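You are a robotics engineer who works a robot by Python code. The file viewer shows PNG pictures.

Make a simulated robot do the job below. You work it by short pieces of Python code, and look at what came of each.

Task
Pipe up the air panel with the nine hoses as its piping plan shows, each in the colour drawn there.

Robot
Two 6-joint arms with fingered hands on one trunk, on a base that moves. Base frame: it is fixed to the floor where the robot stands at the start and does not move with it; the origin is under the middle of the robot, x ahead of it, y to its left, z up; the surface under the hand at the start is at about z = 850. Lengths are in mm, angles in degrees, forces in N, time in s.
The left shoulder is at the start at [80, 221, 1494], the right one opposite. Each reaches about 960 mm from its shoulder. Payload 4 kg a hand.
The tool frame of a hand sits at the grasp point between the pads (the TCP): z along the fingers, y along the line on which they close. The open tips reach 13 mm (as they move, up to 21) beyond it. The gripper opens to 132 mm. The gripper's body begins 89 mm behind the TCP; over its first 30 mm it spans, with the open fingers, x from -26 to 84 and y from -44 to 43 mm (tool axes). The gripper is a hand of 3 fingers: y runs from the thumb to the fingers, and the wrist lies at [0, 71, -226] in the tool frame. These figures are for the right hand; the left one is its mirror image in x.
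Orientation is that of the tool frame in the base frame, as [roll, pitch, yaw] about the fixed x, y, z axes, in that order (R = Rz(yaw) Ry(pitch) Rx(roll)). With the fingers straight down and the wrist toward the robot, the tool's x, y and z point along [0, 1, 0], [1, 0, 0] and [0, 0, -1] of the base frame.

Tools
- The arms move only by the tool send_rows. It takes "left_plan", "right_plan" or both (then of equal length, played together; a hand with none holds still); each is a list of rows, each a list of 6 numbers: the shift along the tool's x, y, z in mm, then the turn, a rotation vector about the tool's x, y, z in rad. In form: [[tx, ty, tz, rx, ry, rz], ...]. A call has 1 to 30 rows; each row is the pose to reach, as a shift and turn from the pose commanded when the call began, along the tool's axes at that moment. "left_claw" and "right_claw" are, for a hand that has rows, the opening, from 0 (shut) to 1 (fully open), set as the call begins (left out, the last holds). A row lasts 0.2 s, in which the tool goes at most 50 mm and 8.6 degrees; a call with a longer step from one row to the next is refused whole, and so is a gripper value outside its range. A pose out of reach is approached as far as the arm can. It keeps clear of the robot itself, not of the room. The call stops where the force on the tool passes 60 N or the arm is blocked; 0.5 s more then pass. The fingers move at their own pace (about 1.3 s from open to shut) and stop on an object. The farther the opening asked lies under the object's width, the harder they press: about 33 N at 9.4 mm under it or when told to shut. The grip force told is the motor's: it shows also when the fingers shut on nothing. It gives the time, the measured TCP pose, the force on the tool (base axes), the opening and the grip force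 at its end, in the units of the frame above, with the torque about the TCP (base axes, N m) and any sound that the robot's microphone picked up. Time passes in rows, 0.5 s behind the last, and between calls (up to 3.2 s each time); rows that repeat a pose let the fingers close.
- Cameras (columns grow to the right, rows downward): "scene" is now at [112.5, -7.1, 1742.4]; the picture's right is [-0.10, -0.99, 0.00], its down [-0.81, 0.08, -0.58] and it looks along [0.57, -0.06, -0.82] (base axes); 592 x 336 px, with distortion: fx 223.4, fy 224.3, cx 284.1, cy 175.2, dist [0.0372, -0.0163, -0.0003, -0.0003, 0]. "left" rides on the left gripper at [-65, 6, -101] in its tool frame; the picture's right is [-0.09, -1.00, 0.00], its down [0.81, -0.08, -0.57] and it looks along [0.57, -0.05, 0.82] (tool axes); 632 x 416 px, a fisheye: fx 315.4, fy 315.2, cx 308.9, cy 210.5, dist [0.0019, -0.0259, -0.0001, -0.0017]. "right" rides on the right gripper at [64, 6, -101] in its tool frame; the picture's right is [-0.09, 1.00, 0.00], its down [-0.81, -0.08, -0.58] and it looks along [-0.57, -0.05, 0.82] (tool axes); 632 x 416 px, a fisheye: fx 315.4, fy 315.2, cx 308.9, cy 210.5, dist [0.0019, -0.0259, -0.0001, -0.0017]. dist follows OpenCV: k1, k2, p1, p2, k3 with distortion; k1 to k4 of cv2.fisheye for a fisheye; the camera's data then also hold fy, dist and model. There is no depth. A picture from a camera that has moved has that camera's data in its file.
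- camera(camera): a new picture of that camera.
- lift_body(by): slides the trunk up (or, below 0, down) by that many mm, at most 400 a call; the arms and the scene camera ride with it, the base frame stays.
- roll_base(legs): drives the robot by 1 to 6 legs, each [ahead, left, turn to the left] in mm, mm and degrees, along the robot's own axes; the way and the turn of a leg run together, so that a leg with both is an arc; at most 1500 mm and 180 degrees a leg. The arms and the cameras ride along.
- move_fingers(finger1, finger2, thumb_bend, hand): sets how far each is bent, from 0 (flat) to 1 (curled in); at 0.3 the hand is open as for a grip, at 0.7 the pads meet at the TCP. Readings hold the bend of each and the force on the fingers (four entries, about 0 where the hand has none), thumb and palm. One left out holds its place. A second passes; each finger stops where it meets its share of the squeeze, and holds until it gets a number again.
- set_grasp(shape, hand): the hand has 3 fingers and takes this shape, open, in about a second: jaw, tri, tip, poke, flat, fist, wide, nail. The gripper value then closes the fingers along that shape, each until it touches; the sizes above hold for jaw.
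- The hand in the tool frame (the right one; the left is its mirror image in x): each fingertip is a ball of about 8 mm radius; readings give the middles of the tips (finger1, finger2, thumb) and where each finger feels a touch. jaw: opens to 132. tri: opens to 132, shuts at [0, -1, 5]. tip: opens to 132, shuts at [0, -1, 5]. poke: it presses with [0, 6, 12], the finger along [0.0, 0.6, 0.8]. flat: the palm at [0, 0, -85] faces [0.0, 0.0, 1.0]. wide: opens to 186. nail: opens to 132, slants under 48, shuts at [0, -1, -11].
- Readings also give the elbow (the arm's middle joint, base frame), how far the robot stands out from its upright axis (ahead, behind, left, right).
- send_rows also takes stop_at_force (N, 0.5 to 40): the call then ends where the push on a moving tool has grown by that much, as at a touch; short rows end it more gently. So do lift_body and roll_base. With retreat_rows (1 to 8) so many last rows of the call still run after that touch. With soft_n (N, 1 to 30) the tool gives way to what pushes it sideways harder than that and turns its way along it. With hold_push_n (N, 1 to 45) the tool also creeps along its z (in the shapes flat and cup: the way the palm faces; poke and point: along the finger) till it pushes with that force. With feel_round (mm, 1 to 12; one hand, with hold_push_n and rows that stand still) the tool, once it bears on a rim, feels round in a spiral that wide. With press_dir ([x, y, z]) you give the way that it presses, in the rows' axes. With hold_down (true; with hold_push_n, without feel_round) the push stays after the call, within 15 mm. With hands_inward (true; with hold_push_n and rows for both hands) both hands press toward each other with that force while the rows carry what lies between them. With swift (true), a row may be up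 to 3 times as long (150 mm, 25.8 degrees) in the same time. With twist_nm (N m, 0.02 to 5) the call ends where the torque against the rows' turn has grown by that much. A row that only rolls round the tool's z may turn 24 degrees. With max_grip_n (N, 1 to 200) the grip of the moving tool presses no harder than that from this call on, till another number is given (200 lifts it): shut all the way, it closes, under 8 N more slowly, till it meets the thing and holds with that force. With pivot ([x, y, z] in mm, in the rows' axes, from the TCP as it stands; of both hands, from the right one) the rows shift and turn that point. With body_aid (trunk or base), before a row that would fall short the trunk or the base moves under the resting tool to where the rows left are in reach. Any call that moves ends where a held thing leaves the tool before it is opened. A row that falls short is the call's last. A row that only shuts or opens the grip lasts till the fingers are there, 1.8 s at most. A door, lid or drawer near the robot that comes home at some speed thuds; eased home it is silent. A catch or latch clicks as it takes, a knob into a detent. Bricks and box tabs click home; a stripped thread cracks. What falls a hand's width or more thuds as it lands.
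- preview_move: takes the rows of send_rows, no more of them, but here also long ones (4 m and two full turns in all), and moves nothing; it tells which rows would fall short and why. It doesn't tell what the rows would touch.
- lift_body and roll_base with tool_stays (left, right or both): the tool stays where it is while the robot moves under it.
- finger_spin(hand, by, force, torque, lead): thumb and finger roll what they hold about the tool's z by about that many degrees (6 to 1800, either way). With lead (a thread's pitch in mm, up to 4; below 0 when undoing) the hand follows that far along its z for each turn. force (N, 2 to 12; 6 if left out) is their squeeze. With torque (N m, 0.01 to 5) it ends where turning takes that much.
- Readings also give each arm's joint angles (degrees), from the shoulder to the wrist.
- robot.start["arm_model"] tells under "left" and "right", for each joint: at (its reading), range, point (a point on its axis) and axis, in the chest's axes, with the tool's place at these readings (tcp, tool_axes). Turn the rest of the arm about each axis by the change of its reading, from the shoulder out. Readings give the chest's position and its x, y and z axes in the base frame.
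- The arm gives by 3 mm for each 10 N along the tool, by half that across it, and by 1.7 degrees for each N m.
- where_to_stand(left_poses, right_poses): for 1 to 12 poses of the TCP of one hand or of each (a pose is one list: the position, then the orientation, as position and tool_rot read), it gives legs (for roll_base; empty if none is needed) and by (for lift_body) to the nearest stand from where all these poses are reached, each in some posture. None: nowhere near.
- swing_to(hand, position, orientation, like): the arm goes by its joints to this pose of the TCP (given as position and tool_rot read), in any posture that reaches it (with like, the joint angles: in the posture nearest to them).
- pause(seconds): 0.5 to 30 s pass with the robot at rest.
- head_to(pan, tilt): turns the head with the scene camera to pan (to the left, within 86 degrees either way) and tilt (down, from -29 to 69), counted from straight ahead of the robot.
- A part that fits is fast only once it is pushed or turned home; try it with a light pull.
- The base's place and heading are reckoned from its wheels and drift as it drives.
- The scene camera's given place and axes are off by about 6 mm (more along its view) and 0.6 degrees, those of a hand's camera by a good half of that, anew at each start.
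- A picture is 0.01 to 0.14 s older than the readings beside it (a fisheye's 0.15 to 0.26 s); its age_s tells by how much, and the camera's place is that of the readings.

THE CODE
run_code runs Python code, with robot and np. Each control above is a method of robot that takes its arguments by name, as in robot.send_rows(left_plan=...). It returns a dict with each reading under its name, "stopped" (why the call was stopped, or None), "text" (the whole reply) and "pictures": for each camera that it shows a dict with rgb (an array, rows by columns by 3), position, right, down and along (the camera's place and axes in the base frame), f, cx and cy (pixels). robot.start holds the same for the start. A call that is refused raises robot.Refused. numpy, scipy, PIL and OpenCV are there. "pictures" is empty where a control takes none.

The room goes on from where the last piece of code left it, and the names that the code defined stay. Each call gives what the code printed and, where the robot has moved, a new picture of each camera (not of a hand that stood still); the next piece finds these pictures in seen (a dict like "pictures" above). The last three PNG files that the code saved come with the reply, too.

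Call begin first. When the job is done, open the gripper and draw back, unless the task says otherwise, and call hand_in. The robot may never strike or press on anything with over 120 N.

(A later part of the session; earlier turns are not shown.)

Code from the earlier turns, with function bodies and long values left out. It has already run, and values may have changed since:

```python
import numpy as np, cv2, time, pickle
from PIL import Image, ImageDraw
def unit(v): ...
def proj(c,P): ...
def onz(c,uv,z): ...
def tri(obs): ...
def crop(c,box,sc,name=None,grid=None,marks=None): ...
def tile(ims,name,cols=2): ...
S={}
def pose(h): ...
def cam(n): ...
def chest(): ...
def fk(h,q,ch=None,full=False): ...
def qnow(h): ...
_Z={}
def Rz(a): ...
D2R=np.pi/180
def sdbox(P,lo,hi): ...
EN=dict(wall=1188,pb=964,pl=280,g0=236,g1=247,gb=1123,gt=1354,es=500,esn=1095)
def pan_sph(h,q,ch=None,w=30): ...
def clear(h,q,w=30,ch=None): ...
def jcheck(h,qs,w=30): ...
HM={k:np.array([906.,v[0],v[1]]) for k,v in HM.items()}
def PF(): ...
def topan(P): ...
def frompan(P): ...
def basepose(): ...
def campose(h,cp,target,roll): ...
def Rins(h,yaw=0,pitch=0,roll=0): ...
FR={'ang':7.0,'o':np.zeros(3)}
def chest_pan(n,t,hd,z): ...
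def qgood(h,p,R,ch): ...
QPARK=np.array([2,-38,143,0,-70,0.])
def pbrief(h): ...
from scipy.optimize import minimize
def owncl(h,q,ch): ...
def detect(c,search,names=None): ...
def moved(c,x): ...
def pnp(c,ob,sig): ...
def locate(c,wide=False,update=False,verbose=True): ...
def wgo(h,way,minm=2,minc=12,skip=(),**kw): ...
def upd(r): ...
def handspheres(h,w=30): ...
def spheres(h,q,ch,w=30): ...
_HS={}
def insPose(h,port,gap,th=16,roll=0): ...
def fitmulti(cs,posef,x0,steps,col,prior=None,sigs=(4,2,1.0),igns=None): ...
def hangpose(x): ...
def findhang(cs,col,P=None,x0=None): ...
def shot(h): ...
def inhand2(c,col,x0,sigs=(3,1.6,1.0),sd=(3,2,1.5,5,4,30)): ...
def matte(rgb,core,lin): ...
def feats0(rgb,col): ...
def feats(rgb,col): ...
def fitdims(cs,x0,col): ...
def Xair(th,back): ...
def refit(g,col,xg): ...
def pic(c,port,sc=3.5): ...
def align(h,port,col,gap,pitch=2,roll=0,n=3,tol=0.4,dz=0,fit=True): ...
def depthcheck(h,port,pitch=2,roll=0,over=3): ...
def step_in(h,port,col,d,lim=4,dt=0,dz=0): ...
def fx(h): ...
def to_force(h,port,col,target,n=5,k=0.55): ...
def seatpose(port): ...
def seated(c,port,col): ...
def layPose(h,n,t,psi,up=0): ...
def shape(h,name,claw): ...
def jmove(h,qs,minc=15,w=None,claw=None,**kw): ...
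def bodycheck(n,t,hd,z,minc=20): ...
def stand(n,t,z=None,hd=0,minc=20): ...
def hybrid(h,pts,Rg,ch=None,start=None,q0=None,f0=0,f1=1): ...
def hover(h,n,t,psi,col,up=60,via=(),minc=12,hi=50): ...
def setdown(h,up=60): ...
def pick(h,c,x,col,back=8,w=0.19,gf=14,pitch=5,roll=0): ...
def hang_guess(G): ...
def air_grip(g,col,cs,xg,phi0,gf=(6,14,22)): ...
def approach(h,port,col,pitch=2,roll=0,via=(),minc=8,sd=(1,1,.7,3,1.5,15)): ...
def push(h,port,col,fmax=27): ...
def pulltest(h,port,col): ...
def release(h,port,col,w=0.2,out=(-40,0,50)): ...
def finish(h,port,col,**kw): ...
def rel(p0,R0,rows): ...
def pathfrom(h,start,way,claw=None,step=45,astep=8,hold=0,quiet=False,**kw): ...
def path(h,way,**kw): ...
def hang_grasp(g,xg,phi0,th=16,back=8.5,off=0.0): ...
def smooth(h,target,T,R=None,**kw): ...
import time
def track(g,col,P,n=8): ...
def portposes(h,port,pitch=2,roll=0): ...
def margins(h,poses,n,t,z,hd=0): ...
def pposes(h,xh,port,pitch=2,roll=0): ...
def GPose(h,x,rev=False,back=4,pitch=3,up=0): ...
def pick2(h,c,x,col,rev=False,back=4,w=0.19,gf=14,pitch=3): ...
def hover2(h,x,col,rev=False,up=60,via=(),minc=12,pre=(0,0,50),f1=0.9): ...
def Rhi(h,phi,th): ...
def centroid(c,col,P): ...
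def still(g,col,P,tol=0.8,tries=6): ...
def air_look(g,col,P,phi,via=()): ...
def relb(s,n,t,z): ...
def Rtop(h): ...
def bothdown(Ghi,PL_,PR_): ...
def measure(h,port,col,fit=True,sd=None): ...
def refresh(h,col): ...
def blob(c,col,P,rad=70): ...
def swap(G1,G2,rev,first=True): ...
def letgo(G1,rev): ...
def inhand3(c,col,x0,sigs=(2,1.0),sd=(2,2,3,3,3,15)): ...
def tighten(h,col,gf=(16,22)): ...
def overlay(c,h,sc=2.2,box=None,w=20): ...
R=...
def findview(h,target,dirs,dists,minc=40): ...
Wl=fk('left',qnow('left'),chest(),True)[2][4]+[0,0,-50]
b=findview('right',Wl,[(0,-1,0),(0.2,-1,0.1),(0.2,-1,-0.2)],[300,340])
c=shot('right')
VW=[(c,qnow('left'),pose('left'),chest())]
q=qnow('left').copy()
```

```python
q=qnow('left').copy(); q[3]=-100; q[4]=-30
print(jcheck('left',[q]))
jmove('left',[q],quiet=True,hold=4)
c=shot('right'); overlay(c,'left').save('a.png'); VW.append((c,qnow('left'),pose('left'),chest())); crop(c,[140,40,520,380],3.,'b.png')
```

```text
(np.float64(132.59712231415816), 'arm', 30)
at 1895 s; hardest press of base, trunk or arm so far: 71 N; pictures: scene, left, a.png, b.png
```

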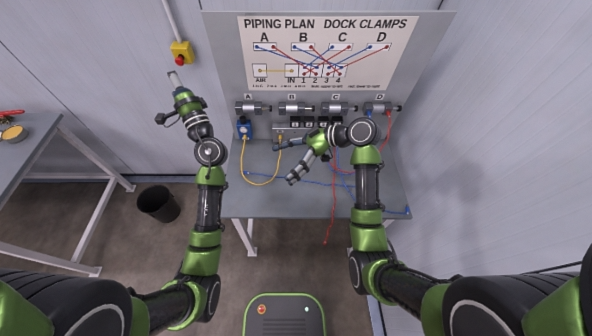

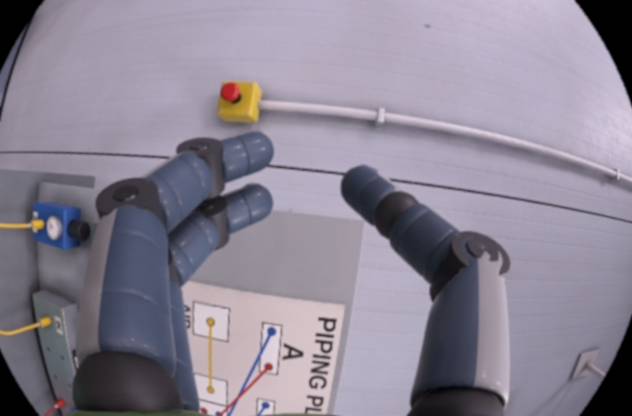

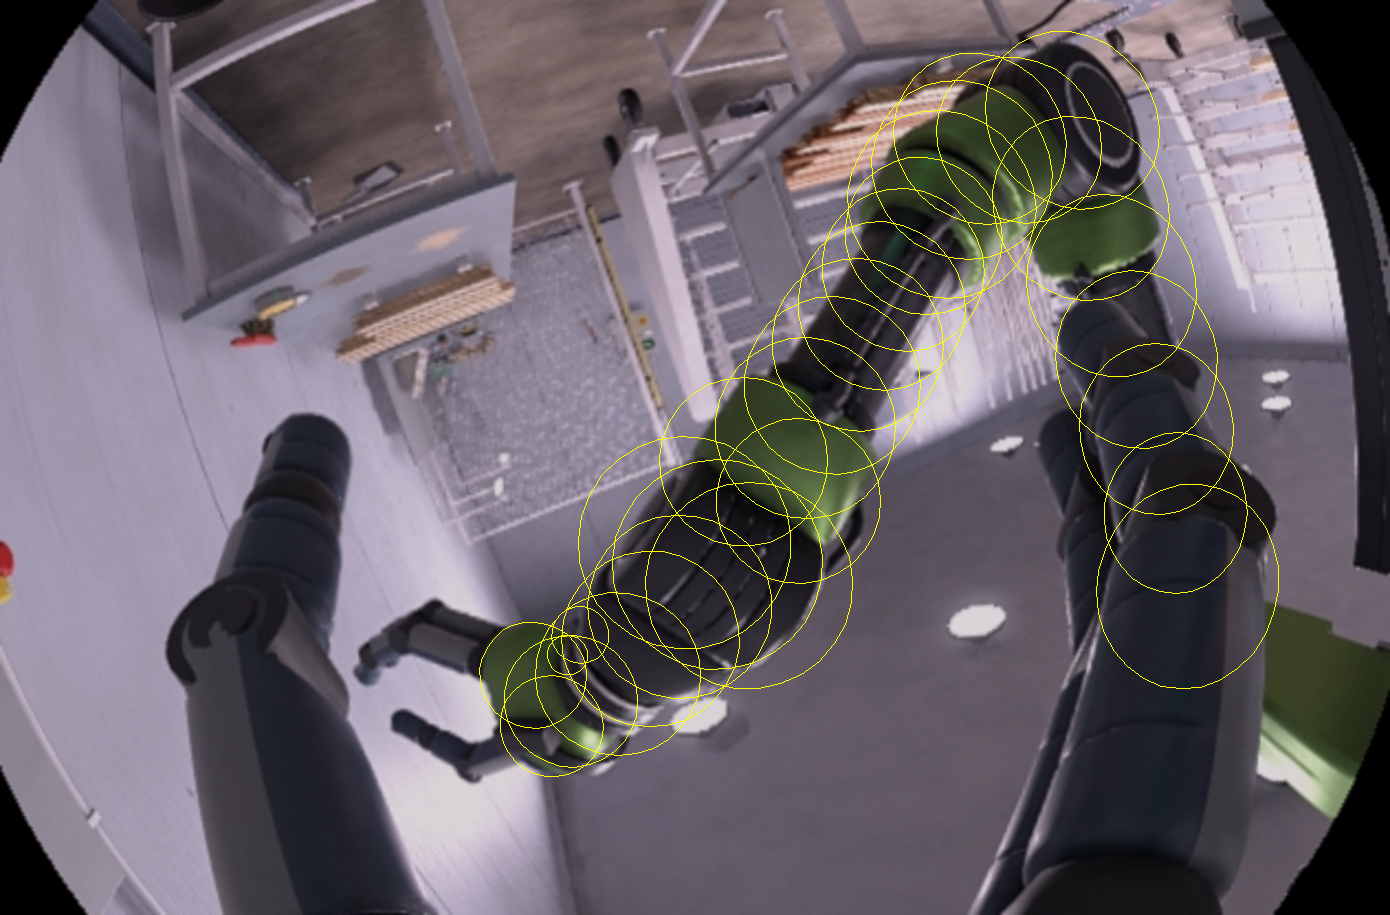

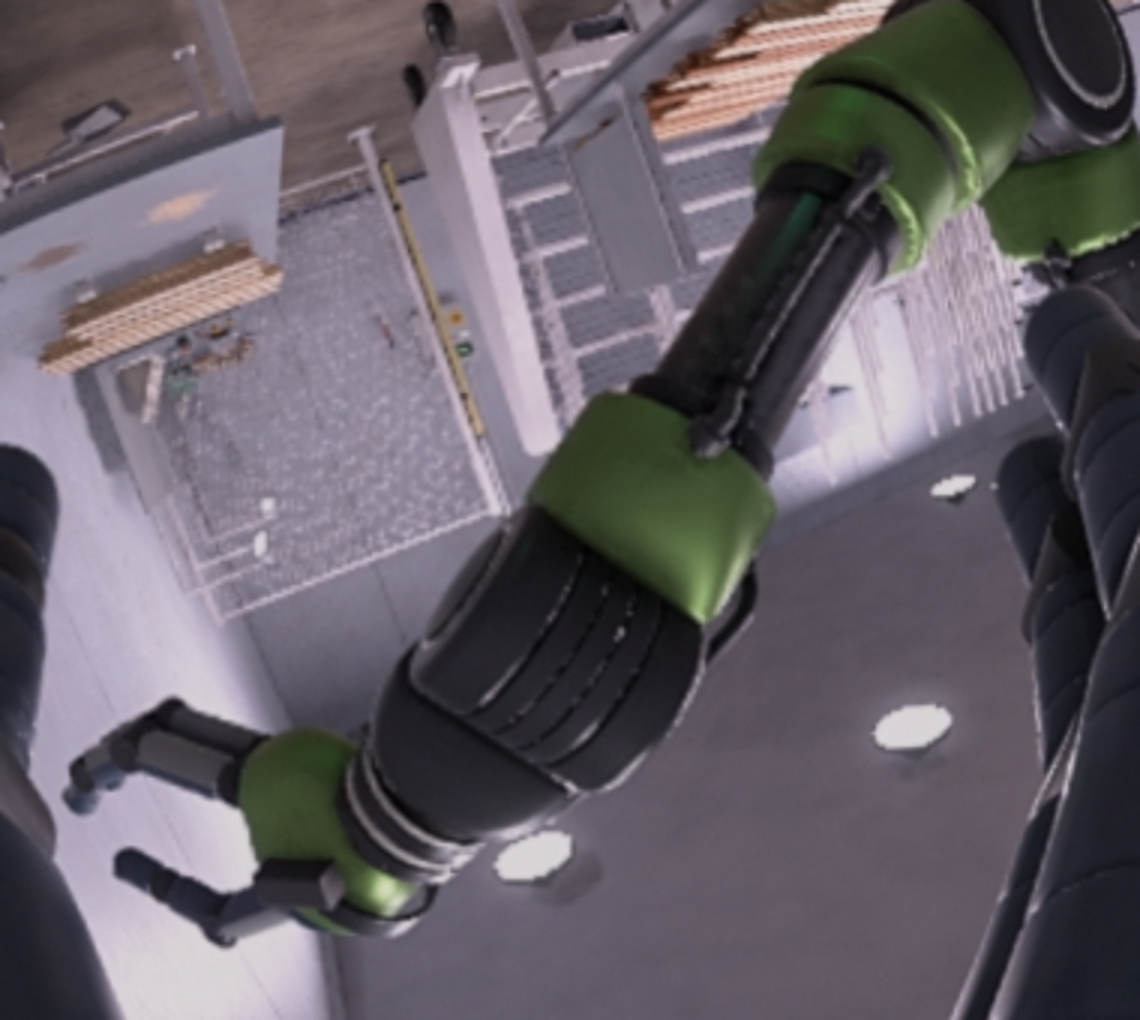

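```python
src='''
_ring=np.array([[29*np.cos(a),29*np.sin(a),k] for a in np.arange(10)*np.pi/5 for k in(-30,30)])
def spheres(h,q,ch,w=30):
    p,R,pts,axs=fk(h,q,ch,True); key=(h,w,S.get(h+'_shape'))
    if key not in _HS: _HS[key]=handspheres(h,w)
    H=_HS[key]; L=[np.c_[p+H[:,:3]@R.T,H[:,3]]]
    Sd,E,F,W=pts[1],pts[2],pts[3],pts[4]; a6=axs[4]; a4=axs[2]; f=unit(W-F)
    sg=1 if h=='right' else -1
    l=[np.r_[W,47],np.r_[p+R@[-sg*30,0,-122],14],np.r_[p+R@[-sg*30,0,-138],14]]
    L.append(np.c_[W+_ring@np.array([f,np.cross(a6,f),a6]),np.full(len(_ring),12.)])
    l+=[np.r_[W-f*d,r] for d,r in((25,44),(50,44),(75,43),(100,40),(125,40),(150,40),(175,42),(200,48))]
    l+=[np.r_[W-f*d,52] for d in(225,255,285)]
    l+=[np.r_[E+a4*k,58] for k in(-25,25)]
    l+=[np.r_[E+(Sd-E)*k,62] for k in(.15,.3,.45,.6,.8)]+[np.r_[Sd,85]]
    return np.vstack(L+[np.array(l)])
def backdist(Sp):
    P=Sp[:,:3]; e=EN; D={}
    D['wall']=e['wall']-P[:,0]
    D['panel']=sdbox(P,[e['pb']-14,-570,850],[e['pb'],e['pl'],1473])
    D['parts']=np.minimum(sdbox(P,[866,178,875],[952,254,1045]),sdbox(P,[866,50,1067],[952,240,1114]))
    nn=unit([e['gt']-850,e['gb']-e['pb']]); dh=(P[:,0]-e['gb'])*nn[0]+(P[:,2]-850)*nn[1]
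    d2=np.maximum.reduce([dh,e['pb']-P[:,0],850-P[:,2],P[:,2]-e['gt']]); dt=np.abs(P[:,1]-(e['g0']+e['g1'])/2)-(e['g1']-e['g0'])/2
    D['gusset']=np.hypot(np.maximum(d2,0),np.maximum(dt,0))+np.minimum(np.maximum(d2,dt),0)
    D['estop']=np.minimum(sdbox(P,[e['esn']+40,e['es']-42,1160],[1190,e['es']+42,1256]),sdbox(P,[e['esn'],e['es']-22,1184],[1150,e['es']+22,1228]))-15
    D['conduit']=sdbox(P,[1155,e['es']-20,1250],[1190,e['es']+20,2500])
    tb=sdbox(P,[482,-575,780],[1148,308,850]); tb[:20]+=40
    D['table']=tb
    return {k:(v-Sp[:,3]) for k,v in D.items()}
_bo=np.array([[x,y] for x in np.linspace(-290,260,8) for y in(-240,240)]+[[x,y] for x in(-290,260) for y in np.linspace(-240,240,7)])
def basecl(n,t,hd):
    P=_bo@Rz(hd*D2R)[:2,:2].T+[n,t]
    d=np.abs(P-[815,-135])-[333,440]; tb=np.linalg.norm(np.maximum(d,0),axis=1)+np.minimum(d.max(1),0)
    return min(tb.min(),(1170-P[:,0]).min(),np.linalg.norm(P-[860,1000],axis=1).min()-130)
def tiltPose(h,x,rev,dy,pitch,roll,back=2,up=0):
    R=Rins(h,x[2]+(180 if rev else 0)+dy,pitch,roll); a=np.array([np.cos(x[2]*D2R),np.sin(x[2]*D2R),0])
    c=np.array([x[0],x[1],860+12*abs(np.sin(pitch*D2R))+14*abs(np.sin(roll*D2R))+up])-back*a
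    return frompan(c)-R@np.array([0,0,-11.]),R
def roomat(h,p,R,ch,detail=False):
    q,m=qgood(h,p-PF()@[0,0,-2.5],R,ch)
    if q is None: return (m,m,None,None)
    D=backdist(pan_sph(h,q,ch,20)); k=min(D,key=lambda k:D[k].min())
    if detail: return q,m,{k:(round(v.min()),int(v.argmin())) for k,v in D.items()}
    return D[k].min(),m,k,q
'''
open('lib40.py','w').write(src); exec(src)
from scipy.optimize import differential_evolution
shape('left','nail',0.2); shape('right','nail',0.2)
def objective(v,h,x,rev,lam):
    n,t,hd,z,dy,pit,rol=v; ch=chest_pan(n,t,hd,z)
    cl,m,k,q=roomat(h,*tiltPose(h,x,rev,dy,pit,rol),ch)
    c=-min(cl,40)+3*max(0,8-m)+max(0,35-basecl(n,t,hd))+lam*(0.3*dy**2+pit**2+rol**2)
    return c
TG2={'red1':(1105,172,90),'red2':(1062,194,90),'blue':(1023,129,90)}
t0=time.time(); RES={}
for nm,x in TG2.items():
  for h,rev in(('left',True),('left',False),('right',False),('right',True)):
    o=differential_evolution(objective,[(300,950),(330,1000),(-130,40),(1300,1586),(-25,25),(-15,15),(-20,20)],args=(h,x,rev,0.02),popsize=8,maxiter=45,seed=1,polish=False,tol=1e-3)
    v=o.x; RES[nm,h,rev]=v; print(nm,h,rev,np.round(v),round(o.fun,1),roomat(h,*tiltPose(h,x,rev,*v[4:]),chest_pan(*v[:4]),True)[1:],round(basecl(*v[:3])),round(time.time()-t0))
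```

```text
red1 left True [ 558.  692.  -55. 1438.  -15.   13.  -17.] 8.4 (np.float64(8.60413170659962), {'wall': (4, 21), 'panel': (56, 55), 'parts': (87, 54), 'gusset': (2, 52), 'estop': (52, 62), 'conduit': (127, 62), 'table': (47, 14)}) 36 2
red1 left False [ 552.  657.  -64. 1509.   14.   -9.  -11.] -1.3 (np.float64(9.687635334477406), {'wall': (10, 30), 'panel': (47, 58), 'parts': (86, 21), 'gusset': (6, 53), 'estop': (55, 62), 'conduit': (124, 62), 'table': (47, 14)}) 36 4
red1 right False [ 383.  667.   30. 1417.   -3.    1.    4.] 37.2 (np.float64(31.6527021940816), {'wall': (16, 16), 'panel': (-37, 54), 'parts': (-36, 55), 'gusset': (-34, 54), 'estop': (234, 58), 'conduit': (311, 53), 'table': (44, 14)}) 128 7
red1 right True [ 801.  931.   13. 1409.  -23.    4.   14.] -0.6 (np.float64(9.820589268351242), {'wall': (8, 30), 'panel': (78, 16), 'parts': (90, 16), 'gusset': (8, 27), 'estop': (12, 62), 'conduit': (116, 64), 'table': (43, 14)}) 58 9
red2 left True [ 329.  635.  -99. 1442.    3.   -0.  -10.] 40.5 (np.float64(30.748570036023786), {'wall': (59, 16), 'panel': (-38, 54), 'parts': (-36, 54), 'gusset': (-37, 53), 'estop': (231, 52), 'conduit': (303, 53), 'table': (44, 14)}) 37 12
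red2 left False [ 824.  895.  -94. 1304.    9.    6.   -3.] -11.2 (np.float64(13.27067798093502), {'wall': (13, 32), 'panel': (32, 16), 'parts': (44, 16), 'gusset': (13, 53), 'estop': (18, 64), 'conduit': (110, 65), 'table': (47, 0)}) 55 14
red2 right False [ 396.  622.   25. 1443.    3.   -1.   11.] 40.4 (np.float64(27.46556557592382), {'wall': (57, 16), 'panel': (-38, 53), 'parts': (-38, 54), 'gusset': (-37, 53), 'estop': (229, 48), 'conduit': (303, 48), 'table': (44, 14)}) 83 16
red2 right True [ 543.  674.   35. 1554.    2.    6.   -5.] 13.2 (np.float64(17.50910669340028), {'wall': (-11, 30), 'panel': (14, 59), 'parts': (47, 16), 'gusset': (-12, 24), 'estop': (101, 62), 'conduit': (170, 62), 'table': (42, 8)}) 42 18
blue left True [ 363.  599. -129. 1388.   -1.   -0.   14.] 41.3 (np.float64(10.67292266298746), {'wall': (109, 16), 'panel': (-37, 26), 'parts': (-35, 48), 'gusset': (24, 23), 'estop': (331, 23), 'conduit': (424, 23), 'table': (38, 8)}) 49 20
blue left False [ 804.  880.  -95. 1315.   25.    4.   11.] 2.4 (np.float64(31.18049763952594), {'wall': (5, 32), 'panel': (4, 16), 'parts': (66, 21), 'gusset': (12, 54), 'estop': (8, 65), 'conduit': (98, 65), 'table': (41, 1)}) 39 22
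blue right False [ 318.  593.   11. 1324.   -1.    1.  -15.] 41.7 (np.float64(25.538032058915377), {'wall': (107, 16), 'panel': (-37, 26), 'parts': (-35, 48), 'gusset': (65, 49), 'estop': (344, 27), 'conduit': (426, 27), 'table': (40, 8)}) 75 24
blue right True [ 858.  942.    2. 1384.   17.    1.  -12.] 1.7 (np.float64(24.777361856288138), {'wall': (4, 32), 'panel': (3, 16), 'parts': (58, 23), 'gusset': (3, 54), 'estop': (14, 64), 'conduit': (109, 65), 'table': (39, 8)}) 42 27
at 1903 s; hardest press of base, trunk or arm so far: 71 N; pictures: scene, right
```

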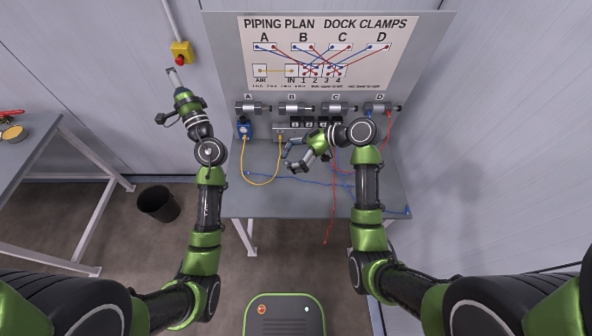

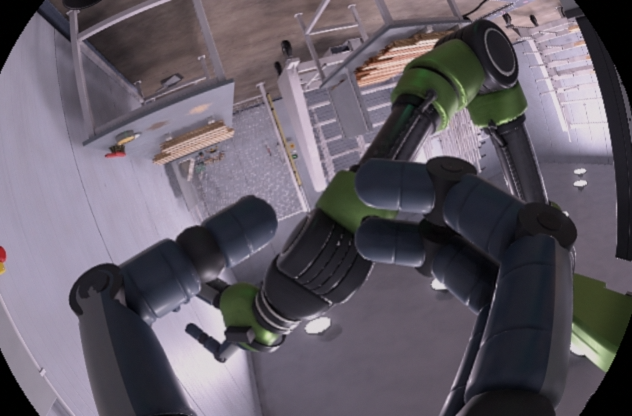

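```python
src='''
BIN=np.array([860,1000,120.])
def basecl(n,t,hd):
    Rb=Rz(hd*D2R)[:2,:2]; P=_bo@Rb.T+[n,t]
    def sd(P,c,e): d=np.abs(P-c)-e; return np.linalg.norm(np.maximum(d,0),axis=1)+np.minimum(d.max(1),0)
    Q=(np.array([BIN[:2],[482,305],[1148,305]])-[n,t])@Rb; s_=sd(Q,[-15,0],[275,240])
    return min(sd(P,[815,-135],[333,440]).min(),(1170-P[:,0]).min(),s_[0]-BIN[2],s_[1],s_[2])
def bodycl(h,ch):
    """other shoulder and chest against panel, wall"""
    s_=1 if h=='left' else -1
    P=np.array([[74,-s_*220,0,95],[74,-s_*220,100,85],[74,-s_*220,-150,80],[74,s_*220,100,85],[0,0,0,160],[0,0,-250,160],[0,0,-500,160],[60,0,250,130]],float)
    P[:,:3]=topan(ch[0]+P[:,:3]@ch[1].T)
    Sp=np.vstack([np.tile(P[:1],(20,1)),P]); return min(v[20:].min() for v in backdist(Sp).values())
def objective(v,h,x,rev,lam,cap=30):
    n,t,hd,z,dy,pit,rol=v; ch=chest_pan(n,t,hd,min(z,1584))
    cl,m,k,q=roomat(h,*tiltPose(h,x,rev,dy,pit,rol),ch)
    return -min(cl,cap)+3*max(0,7-m)+max(0,30-basecl(n,t,hd))+max(0,30-bodycl(h,ch))+lam*(0.3*dy**2+pit**2+rol**2)+0.1*max(0,z-1584)
def search(h,x,rev,lam=0.02,N=1500,k=5,seed=0):
    rs=np.random.RandomState(seed); C=[]
    while len(C)<N:
        v=np.r_[rs.uniform([400,500,-150,1300,-15,-10,-15],[950,900,60,1584,15,10,15])]
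        if basecl(*v[:3])<10: continue
        ch=chest_pan(*v[:4]); sh=topan(ch[0]+ch[1]@_Z[h]['S'])
        if sh[0]<720: continue
        C.append((objective(v,h,x,rev,lam),v))
    C.sort(key=lambda c:c[0]); out=[]
    sc=np.array([30,30,8,30,6,4,4.])
    for c,v in C[:k]:
        for rep in range(2):
            o=minimize(objective,v,args=(h,x,rev,lam),method='Nelder-Mead',options=dict(initial_simplex=np.vstack([v,v+np.diag(sc)]),maxfev=500,xatol=.5,fatol=.1)); v=o.x
        out.append((o.fun,v))
    out.sort(key=lambda c:c[0]); return out
def report(h,x,rev,v):
    ch=chest_pan(*v[:3],min(v[3],1584)); r=roomat(h,*tiltPose(h,x,rev,*v[4:]),ch,True)
    return f"{np.round(v)} q={np.round(r[0])} m={r[1]:.0f} {r[2] if isinstance(r[2],dict) else None} base={basecl(*v[:3]):.0f} body={bodycl(h,ch):.0f}"
'''
open('lib41.py','w').write(src); exec(src)
t0=time.time()
for nm,x in TG2.items():
  for h,rev in(('left',True),('left',False),('right',True)):
    out=search(h,x,rev); RES[nm,h,rev]=out
    for f,v in out[:2]: print(nm,h,rev,round(f,1),report(h,x,rev,v))
print(time.time()-t0)
```

```text
red1 left True 5.3 [ 598.  708.  -48. 1402.  -18.   16.  -15.] q=[ -14.   49.   31.  -10.  -51. -128.] m=19 {'wall': (6, 21), 'panel': (68, 54), 'parts': (94, 53), 'gusset': (6, 52), 'estop': (44, 62), 'conduit': (131, 62), 'table': (48, 14)} base=30 body=242
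red1 left True 12.4 [ 567.  716.  -58. 1362.   12.    3.  -23.] q=[  -3.   59.   19.  -17.  -71. -102.] m=7 {'wall': (-1, 27), 'panel': (49, 58), 'parts': (81, 55), 'gusset': (-1, 54), 'estop': (38, 62), 'conduit': (120, 62), 'table': (44, 14)} base=40 body=245
red1 left False -4.6 [ 571.  687.  -66. 1501.   15.   -8.  -10.] q=[  9.  46.  19.  33. -71.  57.] m=7 {'wall': (10, 30), 'panel': (54, 58), 'parts': (87, 21), 'gusset': (9, 27), 'estop': (42, 62), 'conduit': (110, 62), 'table': (47, 14)} base=30 body=245
red1 left False -4.4 [ 587.  686.  -61. 1475.    2.   -7.  -13.] q=[  2.  49.  19.  28. -77.  51.] m=7 {'wall': (9, 30), 'panel': (55, 58), 'parts': (85, 16), 'gusset': (9, 53), 'estop': (31, 62), 'conduit': (102, 62), 'table': (46, 14)} base=30 body=236
red1 right True 5.3 [ 520.  741.   50. 1459.  -12.    5.   11.] q=[100.  50.  19. -21. -90. -32.] m=7 {'wall': (-1, 30), 'panel': (24, 58), 'parts': (71, 57), 'gusset': (-1, 54), 'estop': (70, 62), 'conduit': (143, 62), 'table': (43, 14)} base=37 body=289
red1 right True 5.4 [ 508.  764.   46. 1449.  -14.    9.   13.] q=[ 94.  51.  19. -22. -89. -28.] m=7 {'wall': (1, 30), 'panel': (28, 58), 'parts': (73, 56), 'gusset': (1, 27), 'estop': (77, 62), 'conduit': (151, 62), 'table': (44, 14)} base=34 body=308
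red2 left True 36.3 [ 807.  610.   -7. 1301.    8.   -8.    0.] q=[-76.  56.  33. -41. -96. -94.] m=19 {'wall': (59, 16), 'panel': (-24, 55), 'parts': (-10, 35), 'gusset': (-35, 54), 'estop': (61, 62), 'conduit': (162, 62), 'table': (43, 7)} base=34 body=42
red2 left True 37.6 [ 675.  652.  -21. 1340.   -3.    2.    1.] q=[ -55.   48.   41.  -40.  -76. -102.] m=29 {'wall': (59, 16), 'panel': (-37, 53), 'parts': (-17, 35), 'gusset': (-37, 52), 'estop': (109, 62), 'conduit': (207, 62), 'table': (44, 0)} base=30 body=183
red2 left False -5.1 [ 571.  697.  -65. 1445.    8.    2.   -1.] q=[  7.  50.  19.  35. -90.  60.] m=7 {'wall': (6, 30), 'panel': (33, 16), 'parts': (45, 16), 'gusset': (6, 53), 'estop': (33, 62), 'conduit': (108, 62), 'table': (45, 0)} base=30 body=238
red2 left False -4.2 [ 584.  713.  -55. 1346.    3.    2.   -1.] q=[ -6.  59.  19.  35. -98.  63.] m=7 {'wall': (4, 30), 'panel': (33, 16), 'parts': (45, 16), 'gusset': (4, 53), 'estop': (26, 62), 'conduit': (113, 62), 'table': (45, 0)} base=30 body=243
red2 right True 7.6 [ 533.  734.   46. 1473.   -1.   -3.   -1.] q=[ 96.  47.  19. -28. -97. -46.] m=7 {'wall': (0, 30), 'panel': (18, 59), 'parts': (45, 16), 'gusset': (-7, 24), 'estop': (71, 62), 'conduit': (143, 62), 'table': (42, 0)} base=38 body=285
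red2 right True 7.8 [ 531.  743.   49. 1467.    4.   -3.    1.] q=[100.  48.  19. -29. -94. -51.] m=7 {'wall': (6, 30), 'panel': (23, 58), 'parts': (45, 16), 'gusset': (-7, 24), 'estop': (69, 62), 'conduit': (142, 62), 'table': (42, 0)} base=30 body=293
blue left True 41.6 [ 394.  621.  -96. 1263.   -0.    1.   15.] q=[  43.   21.   97.  -41.  -80. -134.] m=35 {'wall': (108, 16), 'panel': (-37, 26), 'parts': (-37, 53), 'gusset': (22, 23), 'estop': (329, 23), 'conduit': (423, 23), 'table': (22, 61)} base=33 body=163
blue left True 41.6 [ 511.  607.  -79. 1435.    0.    0.   15.] q=[   8.   14.   78.  -53.  -75. -103.] m=40 {'wall': (107, 16), 'panel': (-37, 27), 'parts': (-35, 30), 'gusset': (23, 23), 'estop': (231, 62), 'conduit': (325, 65), 'table': (40, 1)} base=30 body=148
blue left False 4.8 [ 624.  688.  -42. 1258.   14.   -8.   14.] q=[-22.  65.  19.  54. -92.  71.] m=7 {'wall': (2, 32), 'panel': (2, 16), 'parts': (52, 17), 'gusset': (2, 54), 'estop': (28, 62), 'conduit': (130, 62), 'table': (40, 8)} base=30 body=219
blue left False 6.0 [ 578.  660.  -67. 1462.    9.  -10.   15.] q=[ 11.  45.  21.  52. -90.  49.] m=9 {'wall': (1, 32), 'panel': (1, 16), 'parts': (48, 16), 'gusset': (1, 55), 'estop': (34, 62), 'conduit': (109, 62), 'table': (40, 8)} base=31 body=207
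blue right True 9.5 [ 558.  717.   50. 1488.   18.    8.  -18.] q=[100.  43.  19. -55. -88. -49.] m=7 {'wall': (0, 48), 'panel': (4, 16), 'parts': (53, 17), 'gusset': (0, 54), 'estop': (53, 62), 'conduit': (126, 62), 'table': (36, 8)} base=31 body=274
blue right True 10.3 [ 567.  712.   48. 1503.    6.   14.  -14.] q=[100.  42.  19. -49. -91. -36.] m=7 {'wall': (3, 32), 'panel': (0, 16), 'parts': (39, 16), 'gusset': (-2, 55), 'estop': (56, 62), 'conduit': (126, 62), 'table': (38, 8)} base=30 body=274
103.40410447120667
at 1903 s; hardest press of base, trunk or arm so far: 71 N; pictures: none, as the robot has not moved
```

```python
print(QPARK)
jmove('right',[np.array([0,0,125,30,-85,-70.]),QPARK],quiet=True)
jmove('left',[np.array([0,-5,125,-40,-60,-60.]),QPARK],quiet=True)
print(pbrief('left'),pbrief('right'),S.get('stands out') or [k for k in S if 'out' in k])
upd(robot.head_to(pan=50,tilt=50)); c=cam('scene'); crop(c,[0,0,592,336],2.2,'a.png')
```

```text
[  2. -38. 143.   0. -70.   0.]
left pan=[ 422.39  230.21 1185.38] F=[-0.74 -0.33 -0.4 ] w=26.1 g=0.1 stop=None right pan=[ 421.27 -228.38 1182.88] F=[ 1.04  0.3  -0.3 ] w=25.8 g=0.0 stop=None [428.0, 290.0, 294.0, 295.0]
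at 1918 s; hardest press of base, trunk or arm so far: 71 N; pictures: scene, right, left, a.png
```

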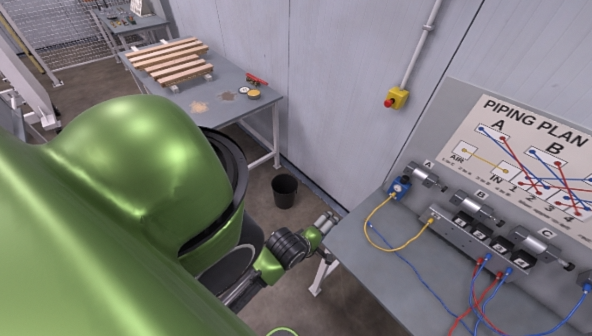

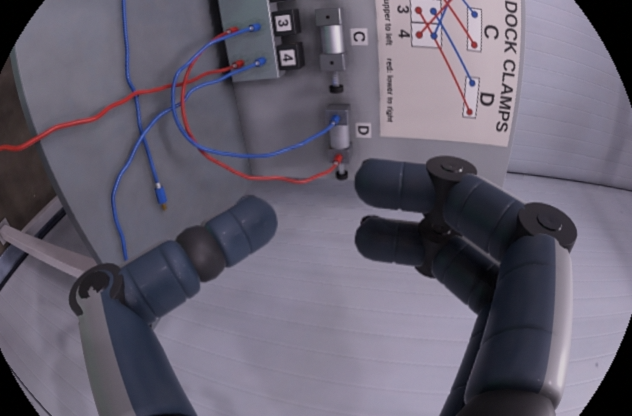

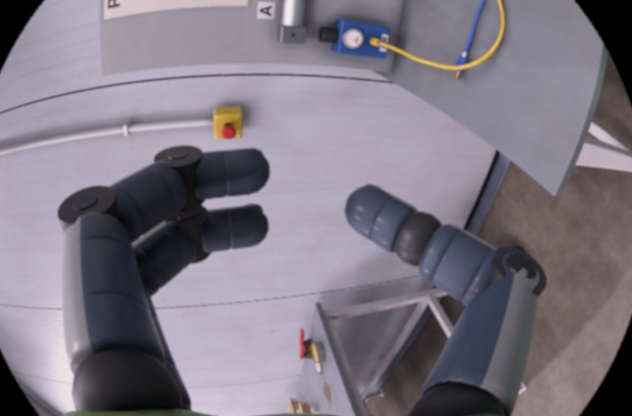

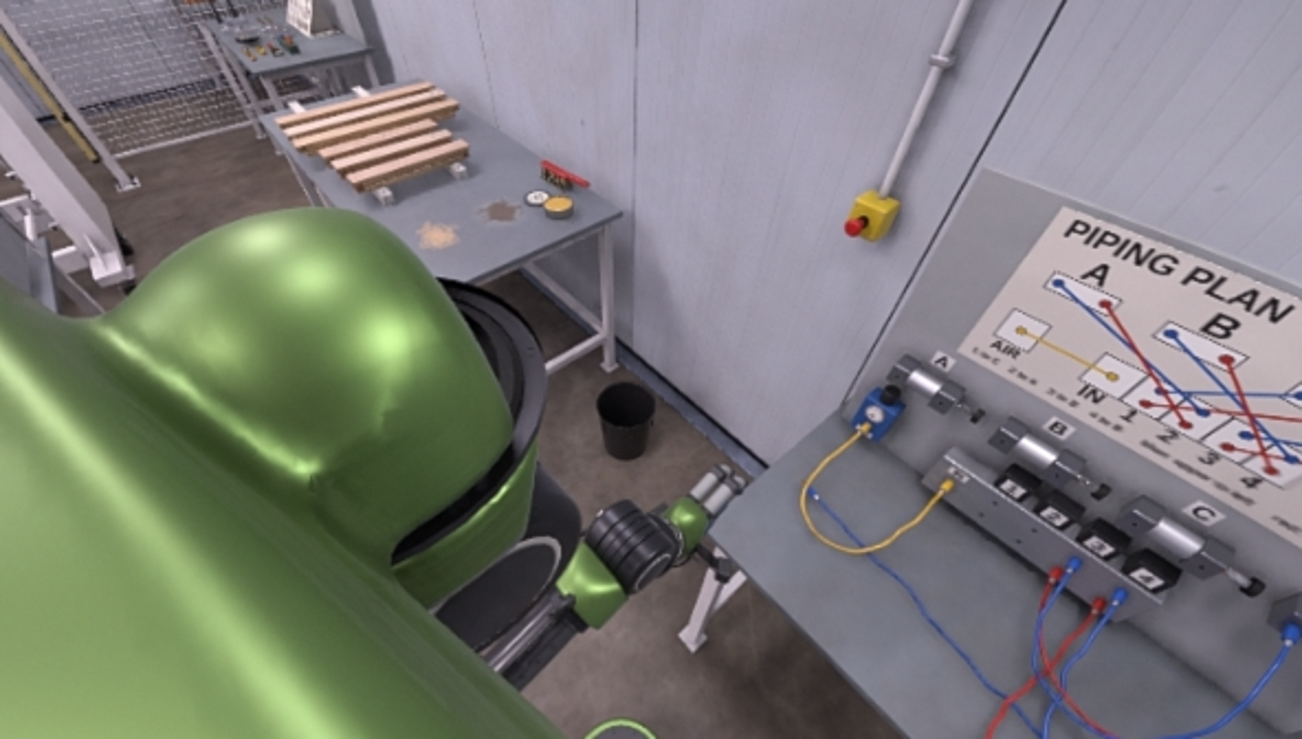

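```python
cA=c
stand(0,680)
upd(robot.head_to(pan=0,tilt=55)); cB=cam('scene')
stand(330,680)
cC=cam('scene'); tile([crop(cB,[100,40,480,300],2.5),crop(cC,[100,40,480,300],2.5)],'a.png')
```

```text
base None [  3.28 679.65  -0.17]
base None [318.5  679.4   -0.17]
at 1927 s; hardest press of base, trunk or arm so far: 71 N; pictures: scene, right, left, a.png
```

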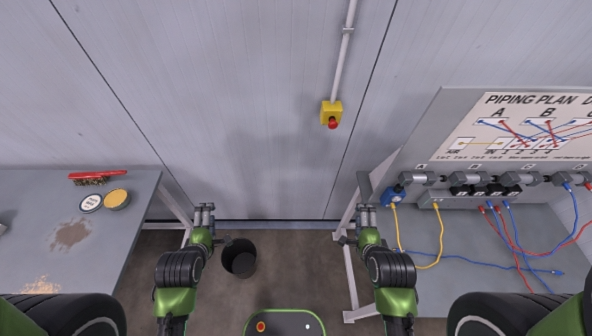

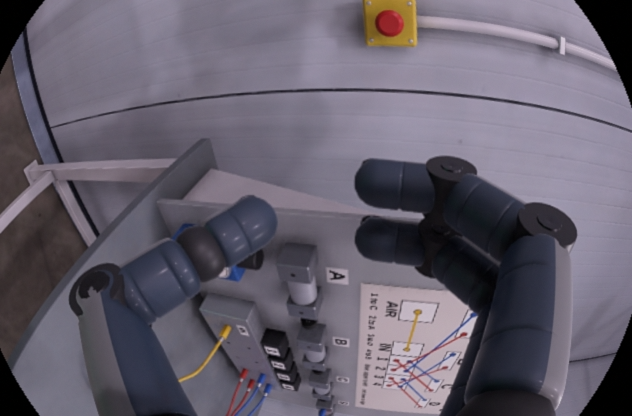

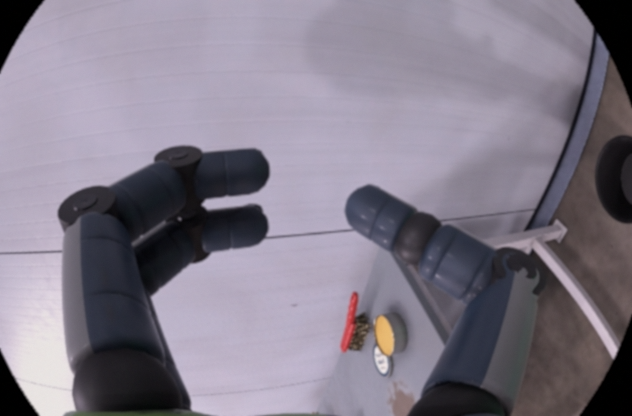

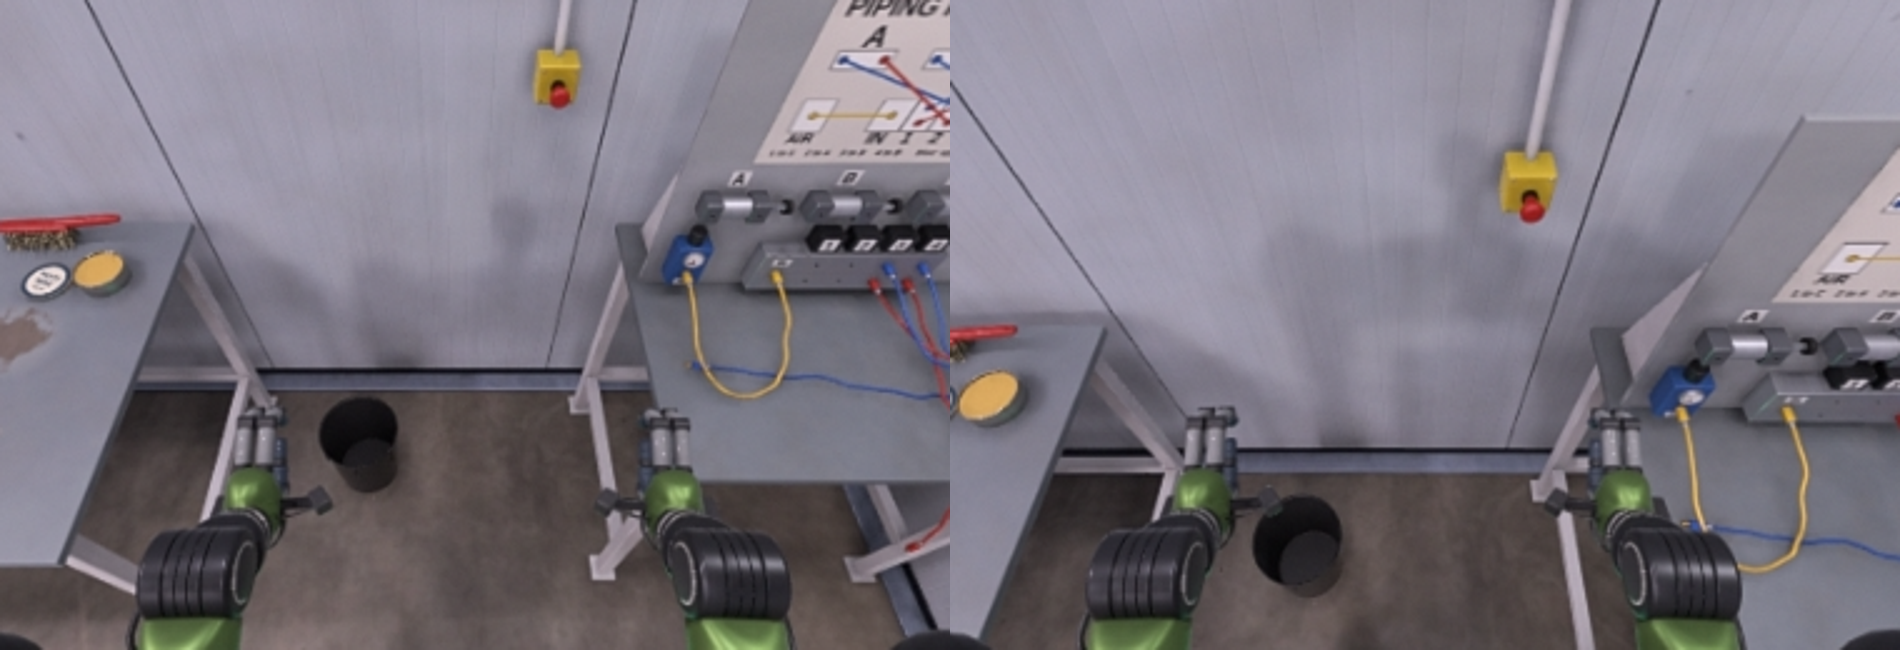

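```python
def px(a,b,off=0): return np.array([100+(a-off)/2.5-.5,40+b/2.5-.5])
for nm,b,c_ in[('bin rim',(358,433),(1297,540)),('tab2 rear',(192,225),(1106,327)),('estop',(560,97),(1532,210)),('bench rear corner',(617,225),(1591,328)),('skirt/wall seam',(549,369),(1508,449))]:
    P,e=tri([(cB,px(*b)),(cC,px(*c_,950))]); print(nm,topan(P),e)
zr=topan(tri([(cB,px(358,433)),(cC,px(1297,540,950))])[0])[2]
for z in(zr,280): print(topan(onz(cC,[px(1253,540,950),px(1342,540,950),px(1297,496,950),px(1297,585,950)],z)))
print('tab2 front',topan(onz(cB,px(65,565),850)),topan(onz(cB,px(192,225),850)))
print('skirting foot',topan(onz(cC,[px(1400,473,950)],0)),topan(onz(cB,[px(480,390)],0)))
```

```text
bin rim [853.28 984.14 279.27] [0.08, 0.09]
tab2 rear [1150.03 1338.68  842.06] [0.28, 0.32]
estop [1107.01  480.87 1210.25] [0.12, 0.14]
bench rear corner [1134.3   286.33  854.05] [0.11, 0.13]
skirt/wall seam [1203.16  348.13   77.45] [0.11, 0.12]
[[ 854.33 1101.73  279.24]
 [ 852.34  862.42  279.24]
 [ 973.51  997.75  279.24]
 [ 741.19  970.26  279.24]]
[[ 854.13 1101.53  279.98]
 [ 852.13  862.33  279.98]
 [ 973.24  997.6   279.98]
 [ 741.04  970.12  279.98]]
tab2 front [[ 347.37 1326.14  849.98]] [[1142.52 1335.18  849.98]]
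skirting foot [[1151.16  713.19   -0.02]] [[1160.52  600.48   -0.02]]
at 1927 s; hardest press of base, trunk or arm so far: 71 N; pictures: none, as the robot has not moved
```

```python
stand(330,680,hd=-60)
T=frompan([906,30,1040])
b=findview('right',T,[(-1,0.5,0.3),(-1,0.3,0.4),(-1,0.7,0.3),(-1,0.3,0.1)],[280,330]); print([(round(x[0]),np.round(x[1]),x[2:]) for x in b[:3]])
jmove('right',[b[0][1]],quiet=True,hold=4)
c=shot('right'); print(pbrief('right'))
crop(c,[0,0,632,416],2,'a.png',marks=proj(c,frompan(np.array(list(HM.values())))))
```

```text
base None [330.68 678.55 -60.07]
[(44, array([-21.,  29.,  63.,   3., -64., -54.]), (-120, 280, (-1, 0.7, 0.3))), (44, array([-14.,  19.,  68.,  41., -64., -52.]), (-80, 330, (-1, 0.7, 0.3))), (42, array([-22.,  32.,  62.,  -9., -64., -69.]), (-140, 280, (-1, 0.5, 0.3)))]
right pan=[ 779.27  117.81 1076.28] F=[-0.34 -0.37  0.6 ] w=25.8 g=0.0 stop=None
at 1935 s; hardest press of base, trunk or arm so far: 71 N; pictures: scene, right, left, a.png
```

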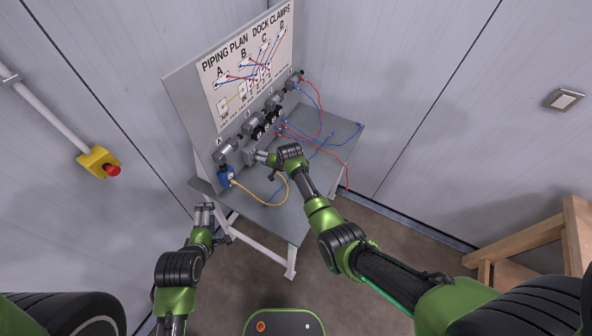

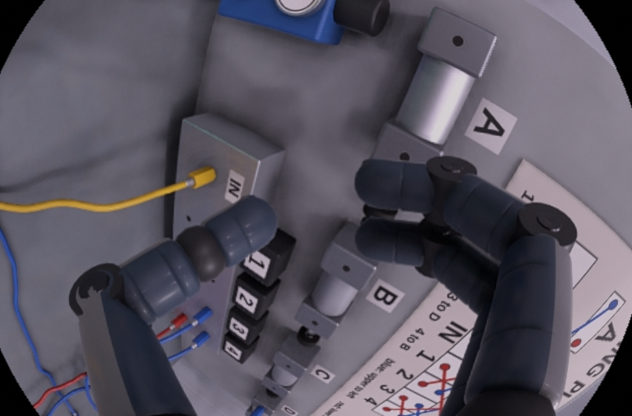

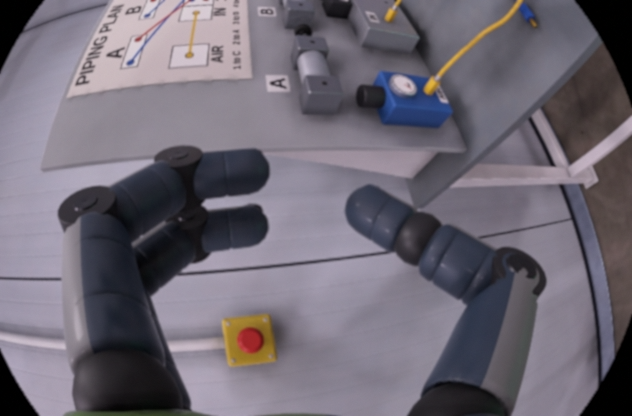

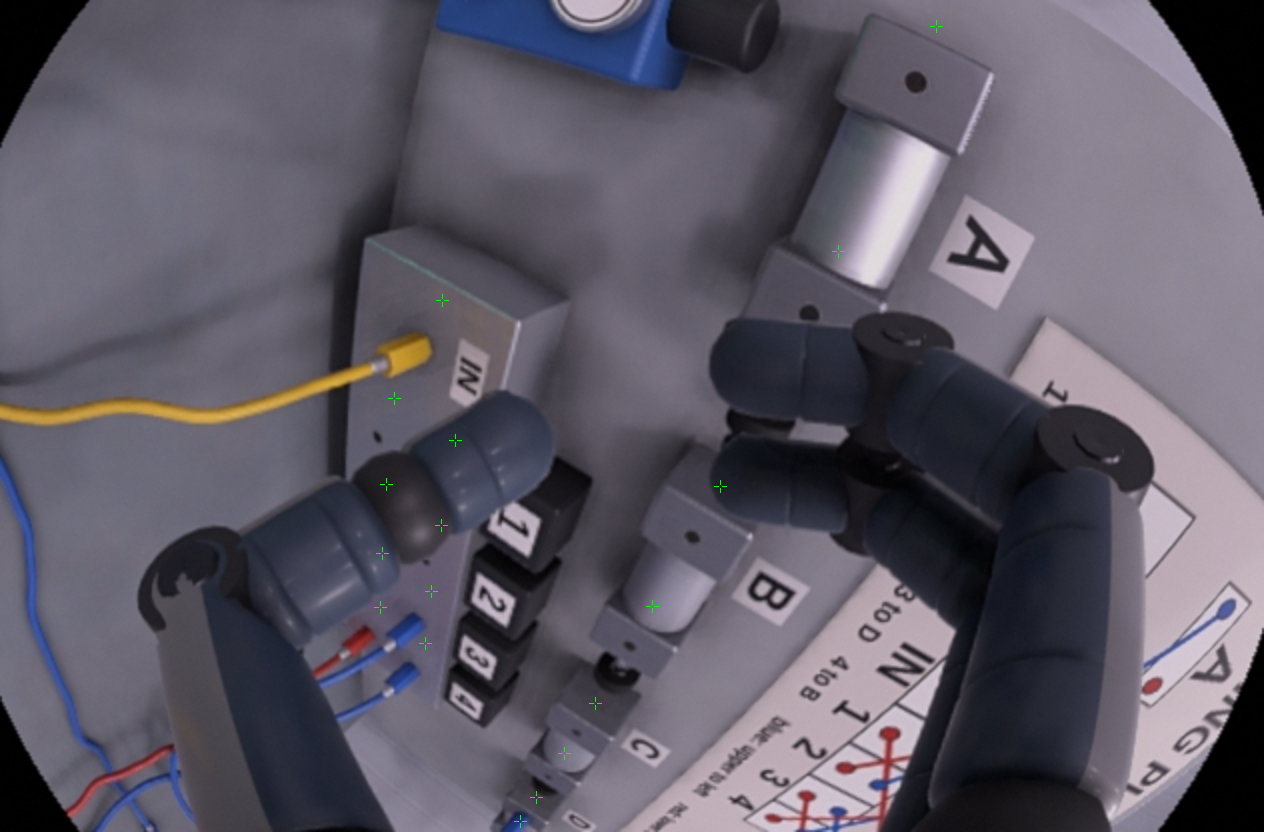

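```python
src='''
def relocate(c,rng=40):
    best=(0,)
    for dx in np.arange(-rng,rng+1,6):
        for dy in np.arange(-rng,rng+1,6):
            ob=detect(moved(c,np.r_[dx,dy,0,0,0,0]),8)
            if len(ob)>=max(3,best[0]):
                x,e=pnp(c,ob,[40,40,.7,.12,.12,2.]); k=(e<1).sum()
                if k>best[0]: best=(k,x)
    if best[0]<3: print('relocate failed'); return None
    x=best[1]; Rd=Rz(x[5]*D2R); piv=c['tp']; FR['o']=piv+Rd.T@(FR['o']-piv-np.r_[x[:2],0]); FR['ang']-=x[5]; print('coarse',best)
    return locate(c,wide=True,update=True)
'''
open('lib42.py','w').write(src); exec(src)
c2=relocate(c); print(basepose(),basecl(*basepose()))
```

```text
coarse (np.int64(3), array([ 8.24, 21.9 , -0.86, -0.14,  0.05,  0.72]))
locate ['AL', 'BL', '1L'] x [-0.02 -0.02 -0.85 -0.14  0.06  0.01] err 0.22
[334.01 693.72 -59.34] 149.85232359709295
at 1935 s; hardest press of base, trunk or arm so far: 71 N; pictures: none, as the robot has not moved
```

```python
jmove('right',[QPARK],quiet=True)
print(basecl(560,700,-62))
stand(560,700,hd=-62)
T=frompan([906,40,1040])
b=findview('right',T,[(-1,0.2,0.1),(-1,0,0.1),(-1,0.3,0.),(-1,0.1,0.3)],[260,300,340]); b=[x for x in b if abs(x[2])>=140 or abs(x[2])<=40] or b; print([(round(x[0]),np.round(x[1]),x[2:]) for x in b[:3]])
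jmove('right',[b[0][1]],quiet=True,hold=4)
c=shot('right'); c2=relocate(c,24); print(basepose(),basecl(*basepose()))
crop(c,[0,0,632,416],2,'a.png',marks=proj(c2 or c,frompan(np.array(list(HM.values())))))
```

```text
45.72574669344533
base None [559.56 697.51 -62.04]
[(42, array([   9.,   13.,   82.,   26.,  -64., -122.]), (-140, 300, (-1, 0.2, 0.1))), (40, array([   5.,   16.,   76.,   24.,  -60., -119.]), (-140, 260, (-1, 0.2, 0.1))), (38, array([  13.,   10.,   86.,   28.,  -67., -126.]), (-140, 340, (-1, 0.2, 0.1)))]
coarse (np.int64(7), array([ 3.99,  0.82,  0.65, -0.13, -0.02, -0.06]))
locate ['AL', 'BL', 'BR', 'CL', '1U', '1L', '2L'] x [-0.    0.04  0.65 -0.13 -0.02 -0.01] err 0.28
[564.23 698.21 -62.11] 42.583706793174656
at 1948 s; hardest press of base, trunk or arm so far: 71 N; pictures: scene, right, left, a.png
```

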